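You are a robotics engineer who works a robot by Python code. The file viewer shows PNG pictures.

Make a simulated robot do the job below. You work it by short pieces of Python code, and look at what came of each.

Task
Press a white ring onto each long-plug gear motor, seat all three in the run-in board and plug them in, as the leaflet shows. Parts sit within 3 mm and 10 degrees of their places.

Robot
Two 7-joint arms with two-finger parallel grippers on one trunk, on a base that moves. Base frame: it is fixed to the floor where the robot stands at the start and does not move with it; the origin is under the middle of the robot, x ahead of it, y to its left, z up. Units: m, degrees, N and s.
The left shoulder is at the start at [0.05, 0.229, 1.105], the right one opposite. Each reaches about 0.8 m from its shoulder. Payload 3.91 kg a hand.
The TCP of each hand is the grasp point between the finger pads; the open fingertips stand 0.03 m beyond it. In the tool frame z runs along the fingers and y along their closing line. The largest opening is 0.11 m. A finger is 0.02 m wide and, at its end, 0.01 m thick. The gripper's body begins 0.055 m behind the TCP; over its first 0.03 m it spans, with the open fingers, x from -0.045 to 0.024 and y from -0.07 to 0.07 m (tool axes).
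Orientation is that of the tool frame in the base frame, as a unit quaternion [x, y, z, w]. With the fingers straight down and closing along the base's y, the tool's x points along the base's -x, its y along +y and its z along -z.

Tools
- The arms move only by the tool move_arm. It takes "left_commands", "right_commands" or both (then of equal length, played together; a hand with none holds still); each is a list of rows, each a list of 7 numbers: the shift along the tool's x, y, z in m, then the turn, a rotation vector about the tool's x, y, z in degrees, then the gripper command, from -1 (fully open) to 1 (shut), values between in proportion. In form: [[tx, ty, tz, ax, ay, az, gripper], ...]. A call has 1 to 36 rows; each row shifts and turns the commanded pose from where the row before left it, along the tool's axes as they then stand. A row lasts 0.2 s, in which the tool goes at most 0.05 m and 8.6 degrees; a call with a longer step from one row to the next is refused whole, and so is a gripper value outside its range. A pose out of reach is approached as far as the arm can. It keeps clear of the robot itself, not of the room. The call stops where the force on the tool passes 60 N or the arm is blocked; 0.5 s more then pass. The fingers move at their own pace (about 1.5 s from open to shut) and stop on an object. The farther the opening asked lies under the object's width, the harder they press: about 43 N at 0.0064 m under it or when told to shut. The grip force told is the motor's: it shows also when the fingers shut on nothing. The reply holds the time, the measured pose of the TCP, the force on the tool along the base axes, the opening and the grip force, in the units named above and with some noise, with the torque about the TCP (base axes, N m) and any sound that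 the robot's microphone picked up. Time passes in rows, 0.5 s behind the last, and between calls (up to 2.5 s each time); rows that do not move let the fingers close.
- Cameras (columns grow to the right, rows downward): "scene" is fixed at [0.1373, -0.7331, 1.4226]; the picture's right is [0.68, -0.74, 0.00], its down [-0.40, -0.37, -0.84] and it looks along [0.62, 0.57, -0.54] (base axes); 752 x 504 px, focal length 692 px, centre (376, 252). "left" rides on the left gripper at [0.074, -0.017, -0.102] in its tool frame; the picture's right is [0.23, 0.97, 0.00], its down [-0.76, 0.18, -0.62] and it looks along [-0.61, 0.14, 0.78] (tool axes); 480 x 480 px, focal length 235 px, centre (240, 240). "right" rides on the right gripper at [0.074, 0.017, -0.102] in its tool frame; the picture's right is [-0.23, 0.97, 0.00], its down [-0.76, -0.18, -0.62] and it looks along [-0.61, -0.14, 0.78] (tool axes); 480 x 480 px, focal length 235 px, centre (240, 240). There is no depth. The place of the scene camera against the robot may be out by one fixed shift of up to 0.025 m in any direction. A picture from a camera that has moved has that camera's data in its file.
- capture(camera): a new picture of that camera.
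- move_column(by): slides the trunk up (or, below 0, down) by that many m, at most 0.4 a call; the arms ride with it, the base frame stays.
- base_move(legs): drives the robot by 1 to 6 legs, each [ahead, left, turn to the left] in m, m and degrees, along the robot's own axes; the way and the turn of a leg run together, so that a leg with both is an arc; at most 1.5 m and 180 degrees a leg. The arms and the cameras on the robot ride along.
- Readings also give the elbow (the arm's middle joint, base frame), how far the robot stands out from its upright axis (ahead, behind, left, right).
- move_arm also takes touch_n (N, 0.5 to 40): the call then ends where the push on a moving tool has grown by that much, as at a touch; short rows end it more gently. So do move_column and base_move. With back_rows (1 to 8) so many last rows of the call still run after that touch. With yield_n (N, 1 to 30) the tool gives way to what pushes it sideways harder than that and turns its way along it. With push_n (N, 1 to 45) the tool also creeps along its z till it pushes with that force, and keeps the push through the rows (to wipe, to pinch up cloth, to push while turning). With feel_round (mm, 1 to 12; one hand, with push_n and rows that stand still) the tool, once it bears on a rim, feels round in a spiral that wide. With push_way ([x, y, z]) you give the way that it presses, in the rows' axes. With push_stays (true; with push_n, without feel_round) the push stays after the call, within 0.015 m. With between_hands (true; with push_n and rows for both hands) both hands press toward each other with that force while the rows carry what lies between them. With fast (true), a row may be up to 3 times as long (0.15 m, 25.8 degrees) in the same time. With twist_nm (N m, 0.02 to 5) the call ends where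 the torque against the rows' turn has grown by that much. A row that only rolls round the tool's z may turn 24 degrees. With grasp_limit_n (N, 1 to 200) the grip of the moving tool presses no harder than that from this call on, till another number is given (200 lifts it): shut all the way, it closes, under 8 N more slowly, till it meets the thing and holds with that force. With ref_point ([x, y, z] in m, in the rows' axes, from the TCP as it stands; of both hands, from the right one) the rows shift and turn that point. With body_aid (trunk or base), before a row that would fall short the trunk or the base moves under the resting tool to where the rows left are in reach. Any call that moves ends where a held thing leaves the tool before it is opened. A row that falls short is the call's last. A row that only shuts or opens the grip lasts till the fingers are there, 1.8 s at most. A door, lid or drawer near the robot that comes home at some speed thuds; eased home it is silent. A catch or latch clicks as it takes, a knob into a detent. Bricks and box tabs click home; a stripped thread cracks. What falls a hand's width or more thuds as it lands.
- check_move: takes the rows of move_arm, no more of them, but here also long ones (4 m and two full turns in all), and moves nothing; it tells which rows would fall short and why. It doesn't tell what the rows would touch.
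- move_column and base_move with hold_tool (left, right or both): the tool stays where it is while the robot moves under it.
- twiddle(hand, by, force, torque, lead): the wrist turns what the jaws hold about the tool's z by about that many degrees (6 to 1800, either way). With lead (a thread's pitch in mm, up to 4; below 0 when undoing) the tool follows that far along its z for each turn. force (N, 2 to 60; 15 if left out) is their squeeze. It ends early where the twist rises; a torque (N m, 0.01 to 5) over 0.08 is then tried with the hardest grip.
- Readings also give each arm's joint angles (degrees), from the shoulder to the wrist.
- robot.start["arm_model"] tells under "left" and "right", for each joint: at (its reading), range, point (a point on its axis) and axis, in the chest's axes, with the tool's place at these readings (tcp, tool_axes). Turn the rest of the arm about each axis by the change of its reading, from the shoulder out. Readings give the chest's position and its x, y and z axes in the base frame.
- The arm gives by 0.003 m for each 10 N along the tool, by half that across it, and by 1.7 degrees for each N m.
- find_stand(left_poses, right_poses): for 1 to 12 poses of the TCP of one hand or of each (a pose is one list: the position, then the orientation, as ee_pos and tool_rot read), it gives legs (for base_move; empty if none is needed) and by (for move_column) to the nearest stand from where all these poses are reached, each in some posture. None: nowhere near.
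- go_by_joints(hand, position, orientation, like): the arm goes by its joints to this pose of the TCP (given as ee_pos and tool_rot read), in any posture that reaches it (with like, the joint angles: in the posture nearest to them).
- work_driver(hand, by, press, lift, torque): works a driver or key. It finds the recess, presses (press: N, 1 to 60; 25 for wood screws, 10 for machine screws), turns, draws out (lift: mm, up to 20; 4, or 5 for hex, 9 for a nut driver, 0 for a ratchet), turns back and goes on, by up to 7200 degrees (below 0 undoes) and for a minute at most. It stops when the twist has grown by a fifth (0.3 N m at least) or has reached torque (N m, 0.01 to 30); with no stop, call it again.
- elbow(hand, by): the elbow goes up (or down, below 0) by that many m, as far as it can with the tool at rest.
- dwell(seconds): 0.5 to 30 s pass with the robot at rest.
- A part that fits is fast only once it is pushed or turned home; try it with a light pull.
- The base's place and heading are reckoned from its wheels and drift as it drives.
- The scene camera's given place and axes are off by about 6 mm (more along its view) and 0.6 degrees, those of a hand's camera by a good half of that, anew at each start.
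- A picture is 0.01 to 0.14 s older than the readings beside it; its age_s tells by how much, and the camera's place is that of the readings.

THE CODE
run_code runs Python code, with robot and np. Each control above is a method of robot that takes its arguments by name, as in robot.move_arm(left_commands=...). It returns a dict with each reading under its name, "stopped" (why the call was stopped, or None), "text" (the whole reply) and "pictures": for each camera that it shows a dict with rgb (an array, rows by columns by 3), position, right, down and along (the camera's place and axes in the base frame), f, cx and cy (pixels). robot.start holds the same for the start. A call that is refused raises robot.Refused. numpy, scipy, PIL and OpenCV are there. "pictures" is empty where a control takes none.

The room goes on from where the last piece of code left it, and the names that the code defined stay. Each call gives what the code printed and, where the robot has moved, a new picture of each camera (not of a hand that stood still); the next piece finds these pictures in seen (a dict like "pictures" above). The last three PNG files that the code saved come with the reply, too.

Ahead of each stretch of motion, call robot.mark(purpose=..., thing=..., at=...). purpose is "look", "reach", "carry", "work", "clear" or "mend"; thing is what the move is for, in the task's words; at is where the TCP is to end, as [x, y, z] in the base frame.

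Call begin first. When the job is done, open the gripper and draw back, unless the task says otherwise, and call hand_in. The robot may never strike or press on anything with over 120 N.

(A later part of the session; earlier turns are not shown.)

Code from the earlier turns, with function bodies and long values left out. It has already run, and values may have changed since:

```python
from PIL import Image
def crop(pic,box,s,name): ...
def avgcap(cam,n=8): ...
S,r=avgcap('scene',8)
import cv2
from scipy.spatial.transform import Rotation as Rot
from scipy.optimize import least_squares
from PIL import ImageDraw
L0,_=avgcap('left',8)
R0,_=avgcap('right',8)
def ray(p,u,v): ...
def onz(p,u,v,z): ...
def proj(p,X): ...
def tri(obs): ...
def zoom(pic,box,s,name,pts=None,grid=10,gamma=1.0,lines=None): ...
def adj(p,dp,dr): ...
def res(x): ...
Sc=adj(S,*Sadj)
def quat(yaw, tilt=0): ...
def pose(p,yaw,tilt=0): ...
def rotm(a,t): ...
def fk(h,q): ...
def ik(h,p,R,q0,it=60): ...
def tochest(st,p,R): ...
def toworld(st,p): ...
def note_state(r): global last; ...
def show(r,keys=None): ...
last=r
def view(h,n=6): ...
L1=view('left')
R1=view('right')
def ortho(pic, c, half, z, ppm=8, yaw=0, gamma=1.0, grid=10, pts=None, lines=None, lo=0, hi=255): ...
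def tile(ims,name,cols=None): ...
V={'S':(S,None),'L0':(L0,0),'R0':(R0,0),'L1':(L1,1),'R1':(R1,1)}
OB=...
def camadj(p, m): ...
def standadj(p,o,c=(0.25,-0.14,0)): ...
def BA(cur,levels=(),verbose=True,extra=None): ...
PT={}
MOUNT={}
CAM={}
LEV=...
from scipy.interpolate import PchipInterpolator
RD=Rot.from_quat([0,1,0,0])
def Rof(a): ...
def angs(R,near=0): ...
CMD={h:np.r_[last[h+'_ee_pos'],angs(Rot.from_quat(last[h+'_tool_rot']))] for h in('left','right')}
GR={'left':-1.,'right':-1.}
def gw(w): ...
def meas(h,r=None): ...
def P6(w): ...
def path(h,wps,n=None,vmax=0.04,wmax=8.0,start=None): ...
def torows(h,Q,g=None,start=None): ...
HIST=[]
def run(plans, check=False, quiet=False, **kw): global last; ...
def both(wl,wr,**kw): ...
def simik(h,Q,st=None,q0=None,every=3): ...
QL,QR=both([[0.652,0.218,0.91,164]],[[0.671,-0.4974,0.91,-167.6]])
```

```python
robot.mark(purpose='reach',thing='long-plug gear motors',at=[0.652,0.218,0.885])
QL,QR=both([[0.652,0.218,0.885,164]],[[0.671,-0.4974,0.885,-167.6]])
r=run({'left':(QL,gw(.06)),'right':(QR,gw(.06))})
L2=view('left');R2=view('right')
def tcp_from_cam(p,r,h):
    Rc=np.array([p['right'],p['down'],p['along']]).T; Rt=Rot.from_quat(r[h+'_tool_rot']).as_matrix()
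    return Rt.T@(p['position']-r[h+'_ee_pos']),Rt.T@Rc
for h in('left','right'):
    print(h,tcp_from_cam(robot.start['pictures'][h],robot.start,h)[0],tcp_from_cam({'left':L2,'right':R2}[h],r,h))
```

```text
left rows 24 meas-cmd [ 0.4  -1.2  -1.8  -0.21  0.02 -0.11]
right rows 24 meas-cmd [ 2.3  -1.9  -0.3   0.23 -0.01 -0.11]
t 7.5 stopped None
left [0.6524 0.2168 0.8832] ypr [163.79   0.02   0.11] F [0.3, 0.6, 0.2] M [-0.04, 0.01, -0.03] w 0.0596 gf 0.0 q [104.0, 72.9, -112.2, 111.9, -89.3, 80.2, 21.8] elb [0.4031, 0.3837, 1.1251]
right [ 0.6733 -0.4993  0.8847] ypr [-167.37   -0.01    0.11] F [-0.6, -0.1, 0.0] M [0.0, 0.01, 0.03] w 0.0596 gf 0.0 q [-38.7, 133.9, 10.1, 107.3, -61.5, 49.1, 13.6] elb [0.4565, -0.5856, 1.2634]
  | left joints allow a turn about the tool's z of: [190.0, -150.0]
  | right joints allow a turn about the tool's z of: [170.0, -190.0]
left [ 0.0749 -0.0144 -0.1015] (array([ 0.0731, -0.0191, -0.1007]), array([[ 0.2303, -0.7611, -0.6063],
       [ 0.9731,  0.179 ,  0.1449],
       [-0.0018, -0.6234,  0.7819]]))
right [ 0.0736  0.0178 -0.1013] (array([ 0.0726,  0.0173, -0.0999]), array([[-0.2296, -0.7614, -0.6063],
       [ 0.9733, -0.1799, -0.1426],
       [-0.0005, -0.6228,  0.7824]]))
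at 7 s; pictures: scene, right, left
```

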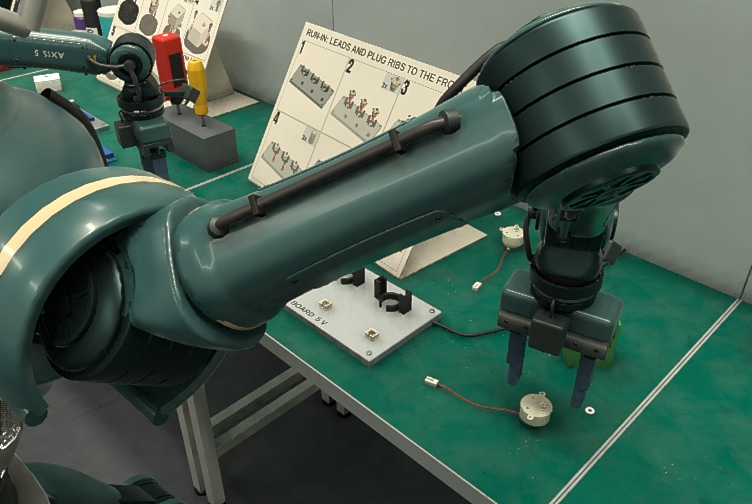

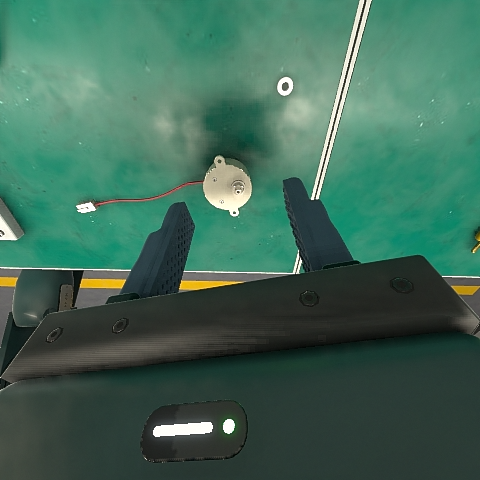

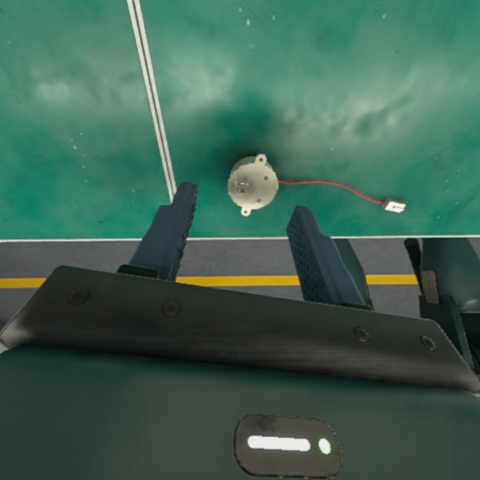

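```python
def stand_of(r):
    a=r['chest axes']; return [r['chest position'][0],r['chest position'][1],np.degrees(np.arctan2(a[0][1],a[0][0])),r['chest position'][2]]
def fkw(h,r,st=None):
    st=st or stand_of(r); p,R,_,_=fk(h,r[h+'_joint angles']); Rz=Rot.from_euler('z',st[2],degrees=True)
    return toworld(st,p),Rz*Rot.from_matrix(R)
print(r['chest position'],r['chest axes'],r['robot x, y, heading'])
for h in('left','right'):
    p,R=fkw(h,r); print(h,p,angs(R,CMD[h][3]),CMD[h],r[h+'_ee_pos'],seen[h]['position'],{'left':L2,'right':R2}[h]['position'])
zoom(L2,(215,140,415,230),6,'a.png');zoom(R2,(65,140,265,230),6,'b.png');zoom(R2,(265,65,305,105),16,'c.png')
```

```text
[0.2535, -0.1363, 1.1053] [[1.0, 0.0047, 0.0], [-0.0047, 1.0, 0.0], [0.0, 0.0, 1.0]] [0.255, -0.1404, 0.3]
left [0.6541 0.2177 0.884 ] [163.9395   0.0522  -0.2083] [  0.652   0.218   0.885 164.      0.      0.   ] [0.6524, 0.2168, 0.8832] [0.7279 0.2149 0.9839] [0.7279 0.2149 0.9839]
right [ 0.6741 -0.4986  0.8836] [-167.3029    0.0581   -0.1369] [   0.671    -0.4974    0.885  -167.6       0.        0.    ] [0.6733, -0.4993, 0.8847] [ 0.7479 -0.5001  0.9846] [ 0.7479 -0.5001  0.9846]
at 7 s; pictures: a.png, b.png, c.png
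```

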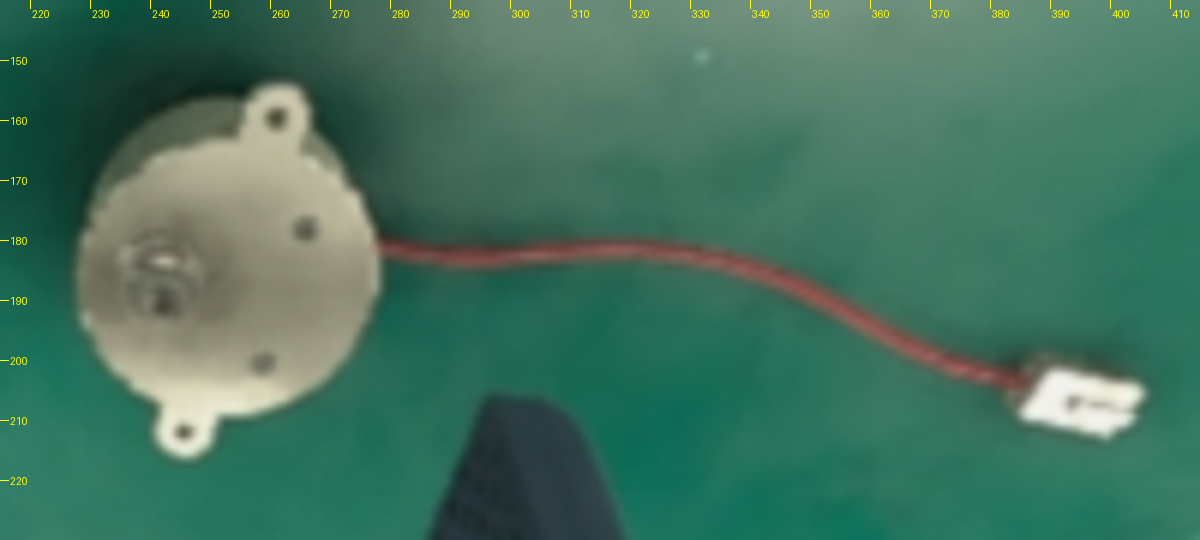

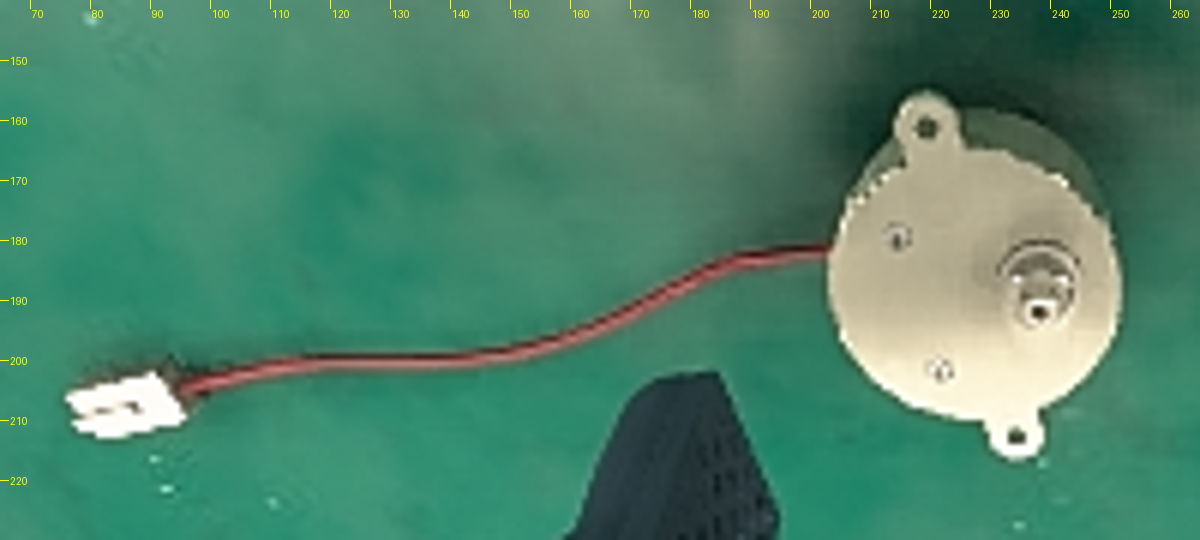

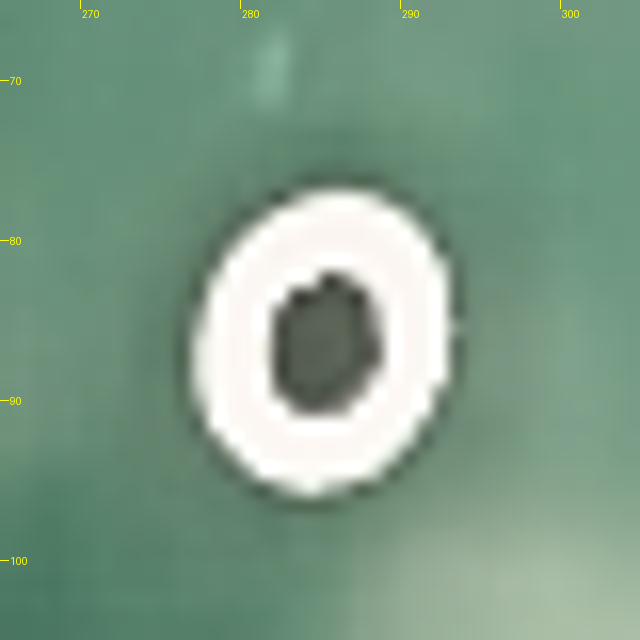

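```python
def mount_nom(h):
    s=-1 if h=='left' else 1
    al=np.array([-0.6068,-s*0.1425,0.7821]); al/=np.linalg.norm(al); ri=np.array([-s*0.1425,0.6068,0]); ri/=np.linalg.norm(ri)
    return np.array([0.074,s*0.0173,-0.102]),np.array([ri,np.cross(al,ri),al]).T
def toolcam(p,h,m=None):
    t,R=mount_nom(h); q=dict(p); q['position']=t; q['right'],q['down'],q['along']=R.T
    return q if m is None else camadj(q,m)
def withfk(p,r,st):
    h=p['hand']; P,R=fkw(h,r,st); t,Rc=mount_nom(h); q=dict(p); q['given']=(p['position'],p['along'])
    q['position']=P+R.apply(t); q['right'],q['down'],q['along']=(R.as_matrix()@Rc).T; q['tcp']=P; q['Rt']=R; q['w']=r[h+'_gripper_width']
    return q
print(mount_nom('left'))
def zim(pic,box,s,pts=None,gamma=1,grid=10,lines=None):
    zoom(pic,box,s,'/tmp/z.png',pts=pts,gamma=gamma,grid=grid,lines=lines); return Image.open('/tmp/z.png').copy()
for h,views,nm in(('left',[(L1,.11),(L2,.0596)],'a.png'),('right',[(R1,.11),(R2,.0596)],'b.png')):
    ims=[]
    for p,w in views:
        c=toolcam(p,h)
        for s in(-1,1):
            uv=proj(c,np.array([[.01,s*w/2,.03],[-.01,s*w/2,.03],[.01,s*(w/2+.01),.03]])); m=uv.mean(0).round().astype(int)
            ims.append(zim(p,(m[0]-30,m[1]-22,m[0]+30,m[1]+38),10,pts=uv,gamma=.55))
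    tile(ims,nm,2)
```

```text
(array([ 0.074 , -0.0173, -0.102 ]), array([[ 0.2286, -0.7613, -0.6067],
       [ 0.9735,  0.1788,  0.1425],
       [ 0.    , -0.6232,  0.782 ]]))
at 7 s; pictures: a.png, z.png, b.png
```

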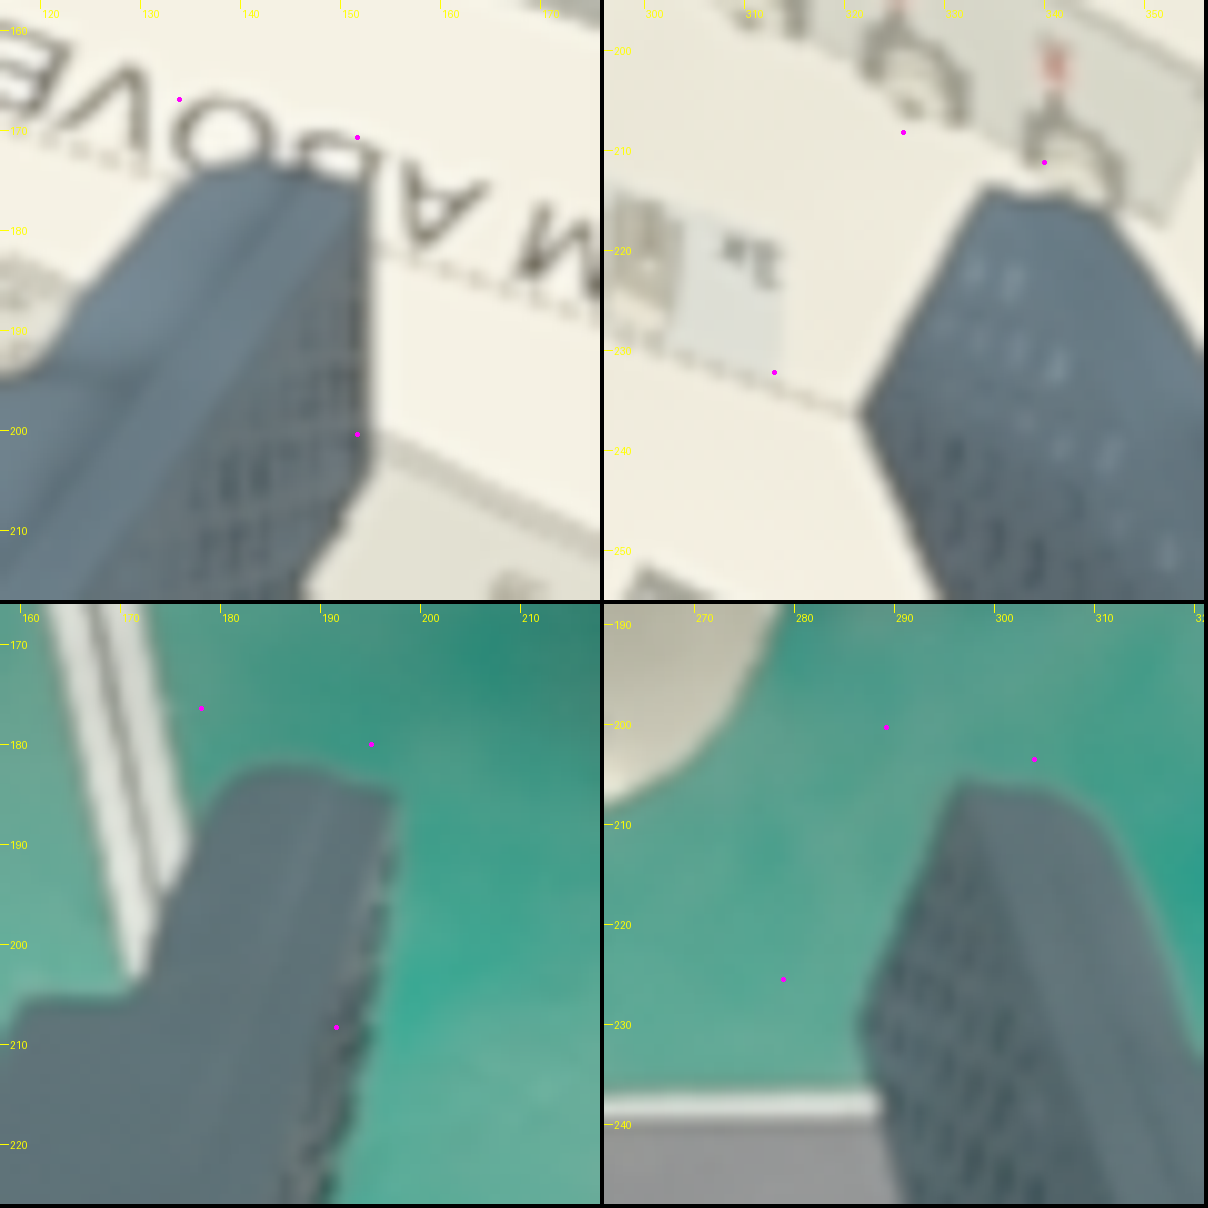

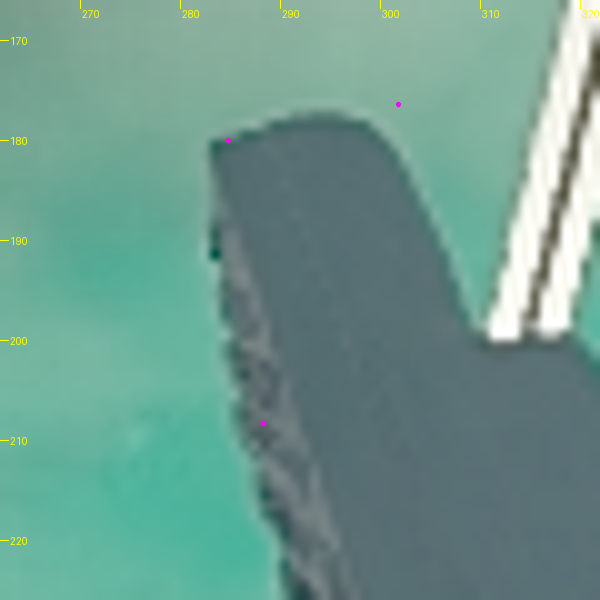

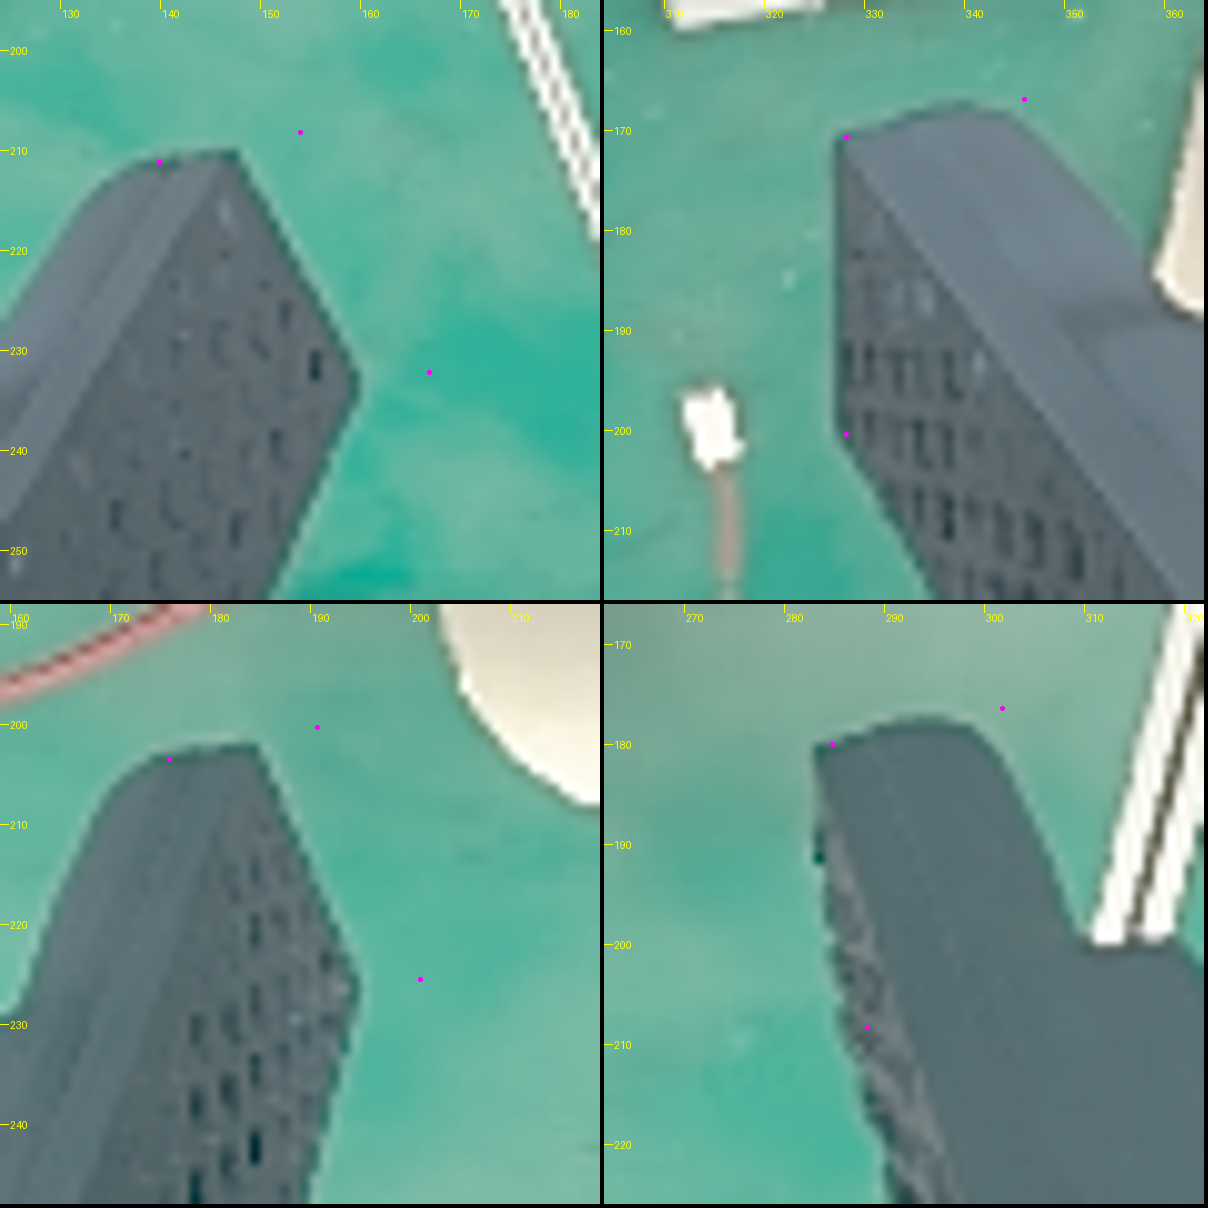

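```python
ST0=[0,0,0,1.1054]; ST1=[0.2534,-0.1363,0.27,1.1052]
r1=dict(robot.start)
V['L0']=(withfk(L0,robot.start,ST0),0);V['R0']=(withfk(R0,robot.start,ST0),0)
V['L1']=(withfk(L1,robot.start,ST1),1);V['R1']=(withfk(R1,robot.start,ST1),1)
V['L2']=(withfk(L2,last,ST1),1);V['R2']=(withfk(R2,last,ST1),1)
def ob(v,**k):
    for a,b in k.items(): OB.setdefault(a,{})[v]=b
ob('L2',earL2=(261.2,159.7),earL1=(245.7,212),plugL=(395.3,207.2))
ob('R2',earF2=(219.5,161.2),earF1=(234.5,212.7),plugFR=(86.2,207.7),ringF=(285.25,86.25),rivF1=(221.7,201.7),rivF2=(214.5,179.5),tipF=(238.2,192))
ob('S',rivF1=(527.6,407.8),rivF2=(533,397.7),tipF=(544.3,402.3))
FING={'left':[(.11,-1,1,152.8,175.3),(.11,-1,-1,153.2,204.3),(.11,1,1,334,213.3),(.11,1,-1,321.3,236.2),(.0596,-1,1,197.8,184.7),(.0596,1,1,296.3,205.3),(.0596,1,-1,286,230)],
'right':[(.11,-1,1,147.7,209.8),(.11,-1,-1,160.2,233.5),(.11,1,1,327,170.2),(.11,1,-1,327.2,201),(.0596,-1,1,184.7,201.7),(.0596,-1,-1,195.1,226.3),(.0596,1,1,282.8,180.2)]}
def fres(h,m,dl,hw,tz=0.03):
    c=toolcam(V['L1'][0],h,m); A=np.array(FING[h])
    return (proj(c,np.c_[A[:,2]*hw,A[:,1]*(A[:,0]/2+dl),np.full(len(A),tz)])-A[:,3:]).ravel()
def f2(x): return np.r_[fres('left',x[:6],x[12],x[13])/.3,fres('right',x[6:12],x[12],x[13])/.3,x[:12]/np.tile([.0025]*3+[.005]*3,2)]
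s=least_squares(f2,np.r_[np.zeros(12),.0016,.01],x_scale=.001); print(s.cost,s.x*1000)
DL,HW=s.x[12:14]
def extra(D,M): return np.r_[fres('left',M['left'],DL,HW),fres('right',M['right'],DL,HW)]/.3
BA(1,LEV,extra=extra)
def rep(keys):
    for k in keys: print(k,PT[k],{v:(proj(CAM[v],PT[k])-OB[k][v]).round(1).tolist() for v in OB[k]})
rep(['FL','FR','BR','BL','sockL','sockM','sockR','ringF','plugL','plugFR','earL1','earL2','earF1','earF2','rivF1','rivF2','tipF'])
for m in 'LFB':
    a,b=PT['ear%s1'%m],PT['ear%s2'%m]; print(m,(a+b)/2,np.linalg.norm(a-b),np.degrees(np.arctan2(*(b-a)[[1,0]])))
for a,b in[('FL','FR'),('BL','BR'),('FL','BL'),('FR','BR'),('sockL','sockR'),('sFL','sFR'),('sBL','sBR')]:
    d=PT[b]-PT[a]; print(a,b,np.linalg.norm(d),np.degrees(np.arctan2(d[1],d[0])))
print(V['L2'][0]['tcp'],V['R2'][0]['tcp'])
```

```text
16.50038905406991 [-2.5667 -3.3577  3.9915  0.1242 -3.7812  3.1345  2.5513 -0.3197  3.1918  3.7469  0.037   0.8233  0.7605  9.6545]
cost 39.190116724671356 n 298
{'scene': [4.7, 20.6, 20.2, -0.4, 0.25, 0.32], 'left': [-2.5, -2.9, 3.9, 0.19, -0.24, 0.15], 'right': [2.2, -0.6, 3.2, 0.07, 0.1, 0.19]} [ 0.0005 -0.0001 -0.0033]
FL [0.6281 0.0059 0.8111] {'S': [-0.2, -0.2], 'L0': [-0.5, 0.4], 'R0': [-0.0, -0.3]}
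FR [ 0.6142 -0.2926  0.8112] {'S': [0.1, 0.6], 'R0': [0.1, 0.6], 'R1': [0.3, -0.1]}
BR [ 0.7535 -0.2986  0.8113] {'S': [0.4, 0.0], 'L0': [0.1, -0.1], 'R0': [-0.1, 0.0], 'R1': [0.3, -0.1], 'L1': [0.1, -0.0]}
BL [0.7666 0.0016 0.8112] {'L0': [-0.1, 0.2], 'L1': [0.1, -0.1]}
sockL [ 0.6578 -0.0847  0.8185] {'S': [-0.3, 0.8], 'L0': [-0.1, 0.6], 'R1': [0.0, 0.1]}
sockM [ 0.654  -0.1744  0.8184] {'S': [-0.1, 0.5], 'L0': [-0.1, -0.2], 'R0': [0.8, 0.5], 'R1': [0.1, 0.2]}
sockR [ 0.6502 -0.264   0.8184] {'S': [-0.2, 0.1], 'L0': [-0.2, -0.0], 'R0': [0.4, 0.8], 'R1': [-0.1, 0.1]}
ringF [ 0.7316 -0.5315  0.8018] {'S': [-0.1, 0.0], 'R0': [-0.2, -0.1], 'R1': [-0.0, 0.1], 'R2': [0.0, -0.0]}
plugL [0.6191 0.0881 0.8044] {'S': [0.3, -0.3], 'L0': [0.2, -0.1], 'R0': [-0.3, -0.1], 'L1': [-0.1, -0.1], 'L2': [-0.1, -0.0]}
plugFR [ 0.6447 -0.3674  0.8043] {'S': [-0.0, -0.5], 'R0': [0.2, -0.1], 'R1': [-0.6, -0.1], 'R2': [0.0, -0.0]}
earL1 [0.6361 0.2171 0.8282] {'S': [-0.1, 0.1], 'L0': [0.1, 0.3], 'L1': [0.0, -0.0], 'L2': [0.1, -0.0]}
earL2 [0.6753 0.2055 0.8283] {'S': [0.4, -0.0], 'L0': [0.3, -0.4], 'L1': [0.1, -0.0], 'L2': [0.0, -0.1]}
earF1 [ 0.6526 -0.497   0.8282] {'S': [-0.0, 0.1], 'R1': [0.0, 0.3], 'R2': [-0.0, 0.1]}
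earF2 [ 0.6927 -0.4881  0.8282] {'S': [0.0, -0.1], 'R1': [0.1, -0.1], 'R2': [0.1, -0.0]}
rivF1 [ 0.6624 -0.4877  0.8284] {'R2': [-0.1, 0.0], 'S': [0.1, 0.1]}
rivF2 [ 0.6799 -0.4838  0.8283] {'R2': [-0.0, 0.0], 'S': [0.0, 0.0]}
tipF [ 0.6744 -0.5002  0.8366] {'R2': [0.1, -0.0], 'S': [-0.1, -0.0]}
L [0.6557 0.2113 0.8283] 0.0408921111908293 -16.503228870096688
F [ 0.6726 -0.4925  0.8282] 0.04108011502267307 12.479679339308863
B [ 0.9691 -0.2724  0.8283] 0.04217266354739439 100.23250105477025
FL FR 0.2988218058769291 -92.66827597236197
BL BR 0.3004724018274696 -92.48800503688982
FL BL 0.13850469836805832 -1.7960656491909957
FR BR 0.13943477736955737 -2.479565053088055
sockL sockR 0.17946396357218886 -92.4308099441834
sFL sFR 0.2794050913189444 -92.54899038556321
sBL sBR 0.279416579742552 -92.50767942624202
[0.654  0.2177 0.8839] [ 0.674  -0.4986  0.8835]
at 7 s; pictures: none, as the robot has not moved
```

```python
ST=list(ST1)
def cur_st(r):
    s=list(ST); z=r['chest position'][2]
    if abs(z-s[3])>0.0012: s[3]=z
    return s
def meas(h,r=None):
    r=r or last; p,R=fkw(h,r,cur_st(r)); return np.r_[p,angs(R,CMD[h][3])]
def sync(h): CMD[h]=meas(h)
def look(h,n=5):
    p=withfk(view(h,n),last,cur_st(last)); c=camadj(p,MOUNT[h]); c['raw']=p; return c
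def hold(Q,n): return np.vstack([Q]+[Q[-1:]]*n)
def go(h,wps,g=None,still=0,check=False,vmax=0.04,wmax=8.0,n=None,**kw):
    Q=path(h,wps,n=n,vmax=vmax,wmax=wmax)
    if still: Q=hold(Q,still)
    return run({h:(Q,g)},check=check,**kw)
def grip(h,g,n=1,**kw): return run({h:(np.array([CMD[h]]*n),g)},**kw)
sync('left');sync('right')
robot.mark(purpose='reach',thing='left long-plug gear motor',at=[0.6557,0.2113,0.8435])
go('left',[[0.6557,0.2113,0.868,163.5],[0.6557,0.2113,0.8435,163.5]],g=gw(.052),vmax=0.015)
La=look('left')
grip('left',1.0,grasp_limit_n=30)
Lb=look('left')
tile([zim(La,(170,130,340,260),5),zim(Lb,(170,130,340,260),5)],'a.png',1)
```

```text
left rows 5 meas-cmd [-0.47  1.29 -0.36 -0.03  0.26  0.18]
t 9.0 stopped None
left [0.6555 0.2117 0.8442] ypr [163.56   0.21  -0.15] F [-0.2, -0.3, 0.0] M [0.0, -0.02, 0.01] w 0.0516 gf 0.1 q [98.7, 71.0, -113.9, 111.0, -93.3, 74.2, 23.1] elb [0.4209, 0.3815, 1.1166]
  | left joints allow a turn about the tool's z of: [190.0, -140.0]
left rows 1 meas-cmd [-0.28  1.42 -0.42  0.04  0.02  0.41]
t 10.1 stopped None
left [0.6555 0.2116 0.8441] ypr [163.56   0.06  -0.36] F [-0.4, 0.0, 1.1] M [-0.02, 0.01, 0.0] w 0.0335 gf 27.9 q [98.6, 70.8, -113.8, 110.9, -93.4, 74.5, 23.3] elb [0.4199, 0.3787, 1.1172]
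  | left joints allow a turn about the tool's z of: [190.0, -140.0]
at 10 s; pictures: scene, left, z.png, a.png
```

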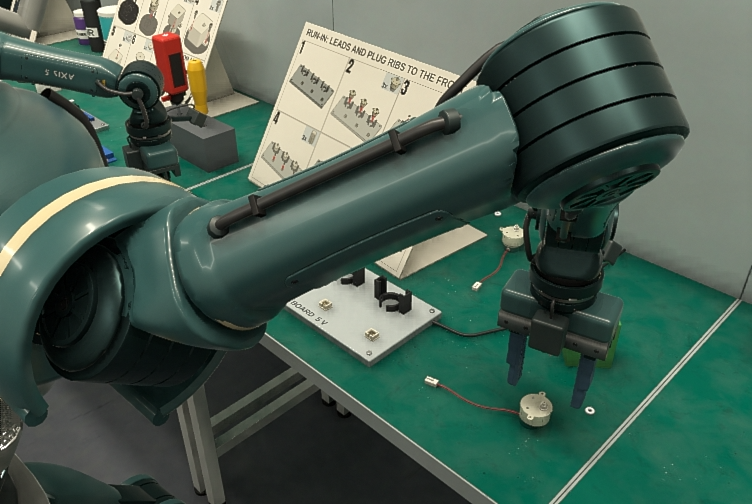

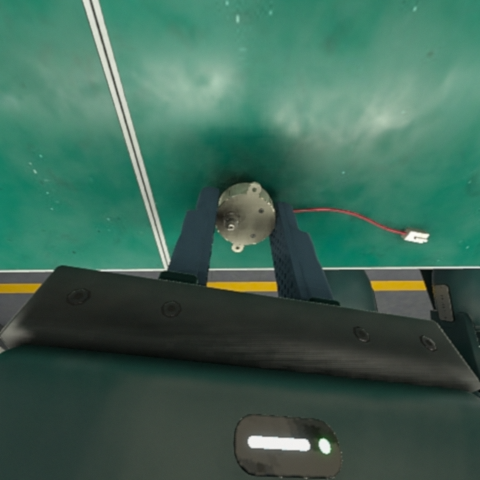

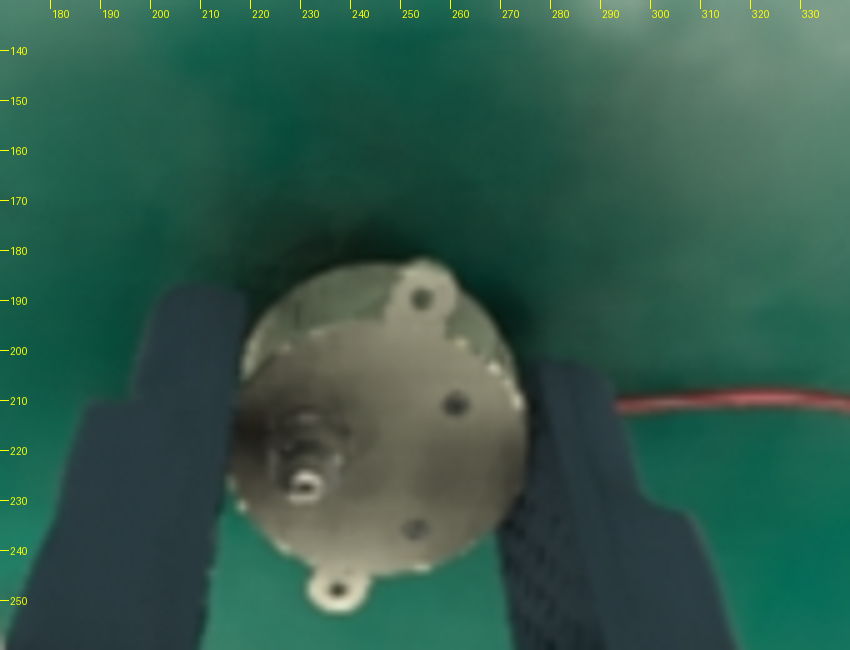

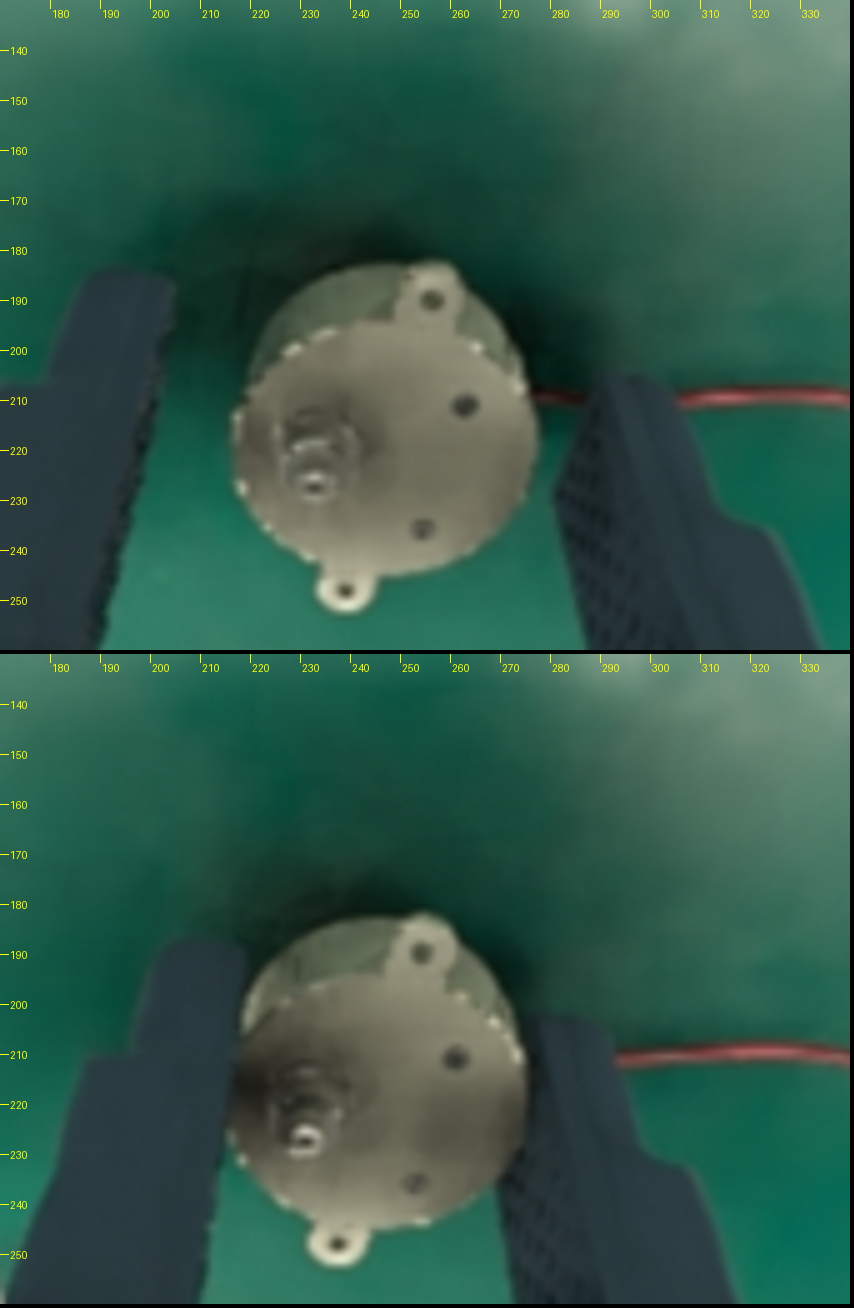

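```python
def zim(pic,box,s,pts=None,gamma=1,grid=10,lines=None):
    zoom(pic,box,s,'/tmp/z.bmp',pts=pts,gamma=gamma,grid=grid,lines=lines); return Image.open('/tmp/z.bmp').copy()
V['La']=(La['raw'],1); ob('La',earL2=(256.3,190),earL1=(239.2,248))
BA(1,LEV,extra=extra)
rep(['earL1','earL2','FR','BL'])
def intool(h,u,v,z):
    c=toolcam(V['L1'][0],h,MOUNT[h]); return onz(c,u,v,z)
zin=Lb['tcp'][2]-PT['earL1'][2]
a,b=intool('left',254.3,189.7,zin),intool('left',237.6,247.8,zin); print(zin,(a+b)/2,a-b,intool('left',231,227.2,zin-.0084))
def board():
    global BC,BYAW,ZB,ex,ey
    P=np.array([PT[k] for k in('FL','FR','BR','BL','sFL','sFR','sBR','sBL')]); BC=P.mean(0); ZB=P[:4,2].mean()
    d=P[[0,3,4,7]].sum(0)-P[[1,2,5,6]].sum(0); BYAW=np.degrees(np.arctan2(-d[0],d[1]))
    ex=np.array([np.cos(np.radians(BYAW)),np.sin(np.radians(BYAW)),0]); ey=np.array([-ex[1],ex[0],0]); BC[2]=ZB
board(); print(BC,BYAW)
def B(a,b,z=0): return BC+ex*a/1000+ey*b/1000+np.array([0,0,z/1000])
for k in('sockL','sockM','sockR'): print(k,(PT[k]-BC)@ex*1000,(PT[k]-BC)@ey*1000,(PT[k]-BC)[2]*1000)
ims=[]
for v in('L1','R1','S'):
    for y in(90,0,-90): ims.append(ortho(CAM[v],B(40,y),(27,38),ZB+.009,ppm=5.5,yaw=BYAW,gamma=.6))
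tile(ims,'a.png',3)
ims=[]
for v in('L1','R1','S'):
    for y in(90,0,-90): ims.append(ortho(CAM[v],B(40,y),(27,38),ZB+.030,ppm=5.5,yaw=BYAW,gamma=.6))
tile(ims,'b.png',3)
```

```text
cost 39.604847429408885 n 308
{'scene': [4.7, 20.6, 20.1, -0.4, 0.25, 0.32], 'left': [-2.5, -2.9, 3.9, 0.18, -0.24, 0.15], 'right': [2.2, -0.6, 3.2, 0.07, 0.1, 0.19]} [ 0.0004 -0.0001 -0.0032]
earL1 [0.6361 0.2172 0.8281] {'S': [-0.1, 0.1], 'L0': [0.1, 0.3], 'L1': [-0.1, 0.0], 'L2': [0.1, -0.1], 'La': [-0.1, 0.1]}
earL2 [0.6753 0.2057 0.8282] {'S': [0.3, -0.0], 'L0': [0.4, -0.4], 'L1': [0.2, -0.1], 'L2': [-0.1, 0.0], 'La': [0.1, -0.1]}
FR [ 0.6142 -0.2925  0.8112] {'S': [0.1, 0.6], 'R0': [0.1, 0.6], 'R1': [0.3, -0.1]}
BL [0.7665 0.0017 0.8111] {'L0': [-0.1, 0.2], 'L1': [0.1, -0.1]}
0.014979511975684257 [ 0.0006 -0.0001  0.015 ] [ 0.0406 -0.0002  0.    ] [ 0.0007 -0.0082  0.0066]
[ 0.6904 -0.146   0.8111] -2.552675097753551
sockL -35.3510718353281 59.89632088933183 7.286103421526913
sockM -35.20535621991774 -29.984160316103388 7.241076179847039
sockR -34.96872597519727 -119.59413591933645 7.164785809944396
at 10 s; pictures: a.png, b.png
```

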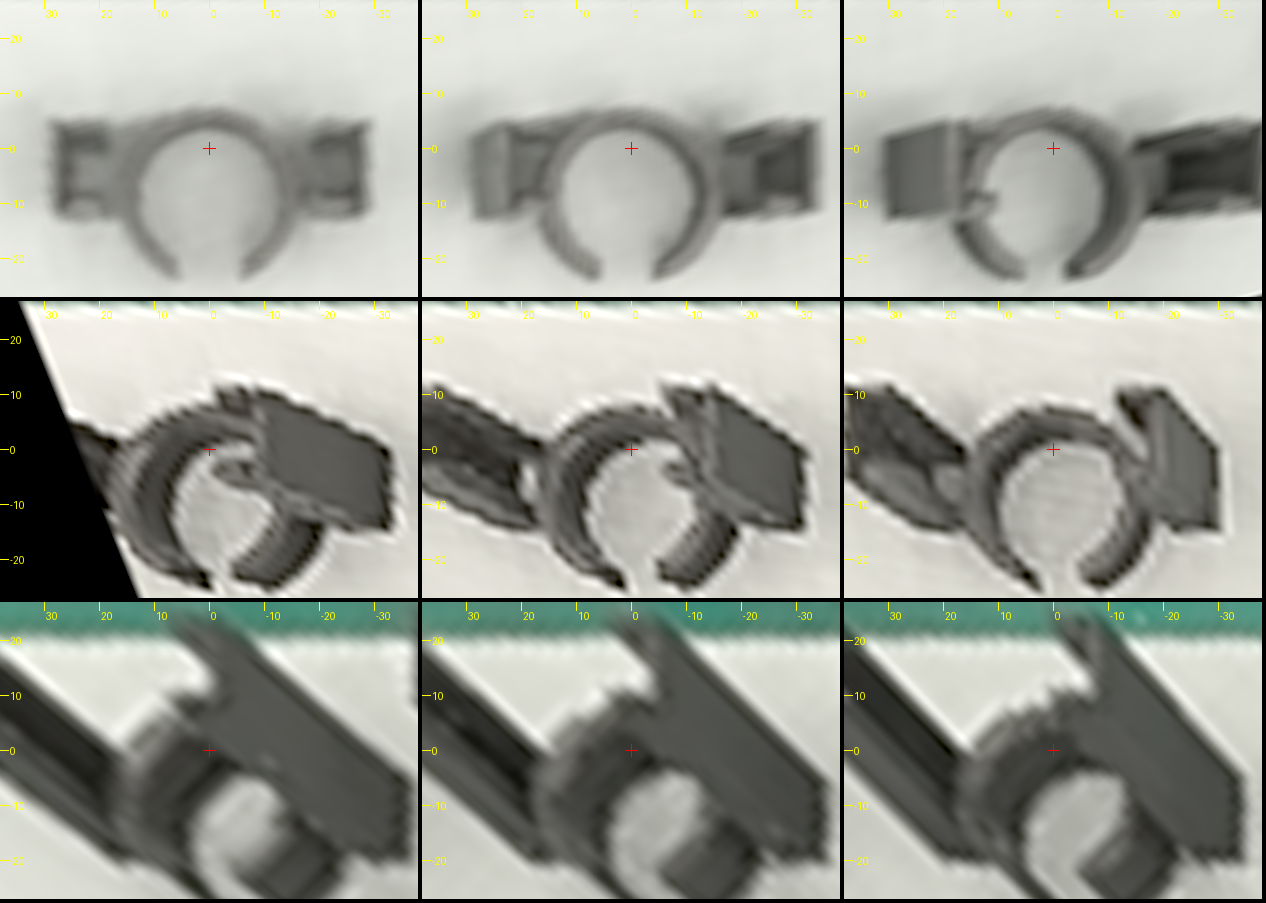

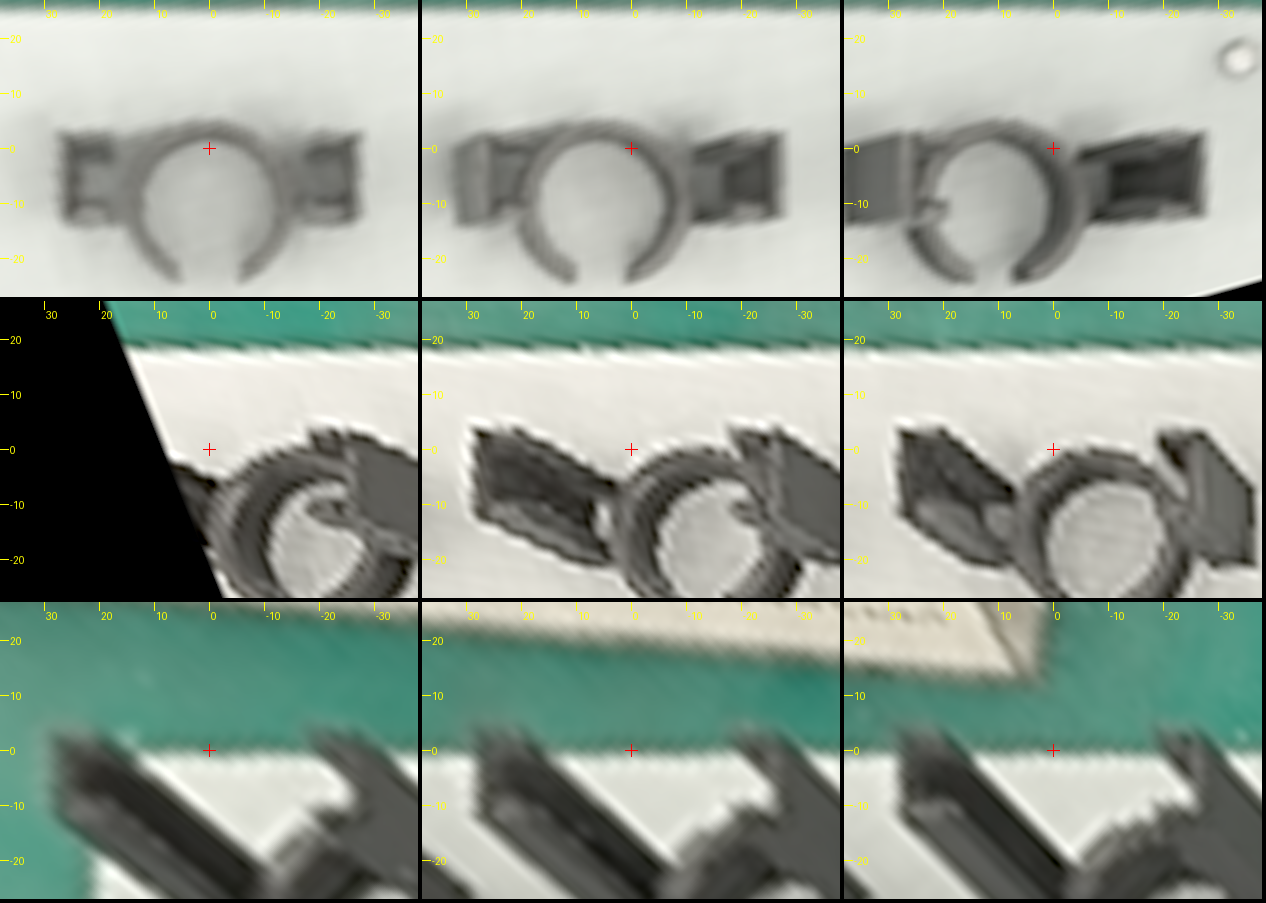

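```python
sync('left')
YL=90+BYAW
robot.mark(purpose='carry',thing='left long-plug gear motor',at=[*B(35,90.6)[:2],0.855])
go('left',[[0.6557,0.208,0.885,163.5],[0.662,0.12,0.965,135],[*B(5,90.6)[:2],0.98,YL]])
L3=look('left')
zoom(L3,(140,60,460,330),3.5,'a.png',grid=20)
```

```text
left rows 14 meas-cmd [ 0.24 -0.14  2.63  0.07  0.18 -0.3 ]
t 13.3 stopped None
left [ 0.6981 -0.0567  0.9816] ypr [87.65  0.17  0.32] F [0.6, 0.8, 0.2] M [-0.04, -0.04, 0.0] w 0.0335 gf 28.0 q [106.6, 27.1, -98.8, 98.0, -75.2, 86.9, -23.4] elb [0.5738, 0.215, 1.1813]
  | left joints allow a turn about the tool's z of: [150.0, -220.0]
at 14 s; pictures: scene, left, a.png
```

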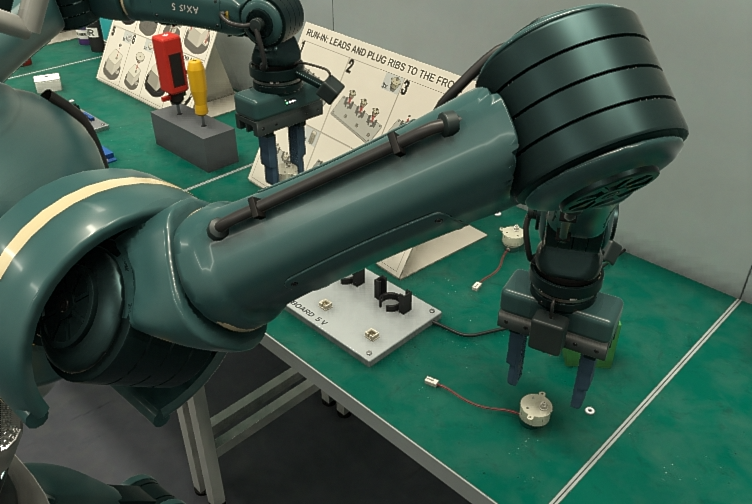

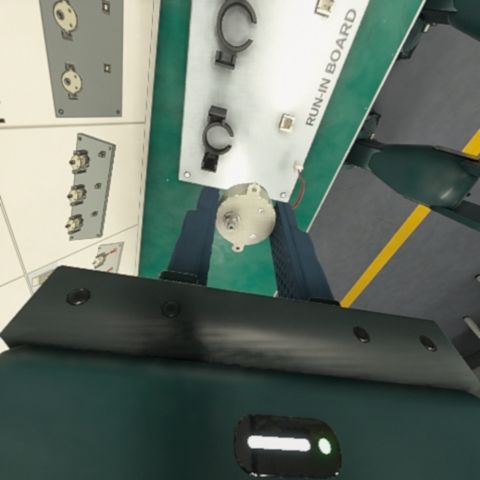

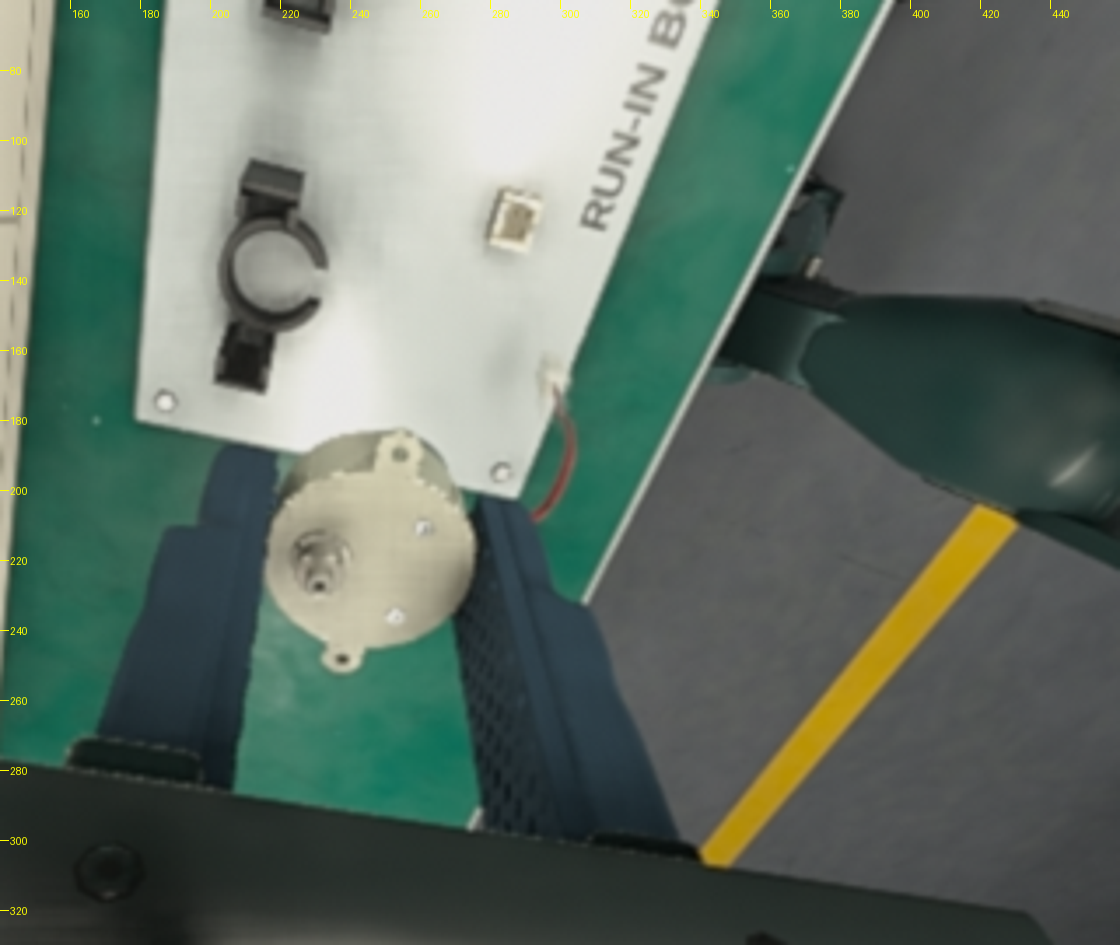

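```python
def onplane(p,u,v,P0,n):
    o,d=ray(p,u,v); return o+d*((P0-o)@n)/(d@n)
def Bc(P): d=np.asarray(P)-BC; return np.array([d@ex,d@ey,d[2]])*1000
print(Bc(L3['tcp']))
for u,v in[(293,208),(300,199),(303,187),(299,172),(297.5,165)]: print(Bc(onplane(L3,u,v,B(0,90),ey)))
for u,v in [(311,231),(393,62)]: print('edge',Bc(onz(L3,u,v,ZB-.012)))
zoom(L3,(170,90,320,215),8,'a.png')
tile([ortho(L3,B(35,90),(27,38),ZB+z,ppm=8,yaw=BYAW,gamma=.6) for z in(.009,.0305)]+[ortho(L3,B(35,0),(27,38),ZB+z,ppm=8,yaw=BYAW,gamma=.6) for z in(.009,.0305)],'b.png',2)
```

```text
[  5.2435  90.4693 171.5254]
[-29.3543  90.     128.0906]
[-38.1021  90.     111.6008]
[-46.0293  90.      87.5326]
[-49.7738  90.      53.4973]
[-52.3557  90.      33.8827]
edge [-124.1532  193.1281  -12.    ]
edge [-119.2026  -10.3833  -12.    ]
at 14 s; pictures: a.png, b.png
```

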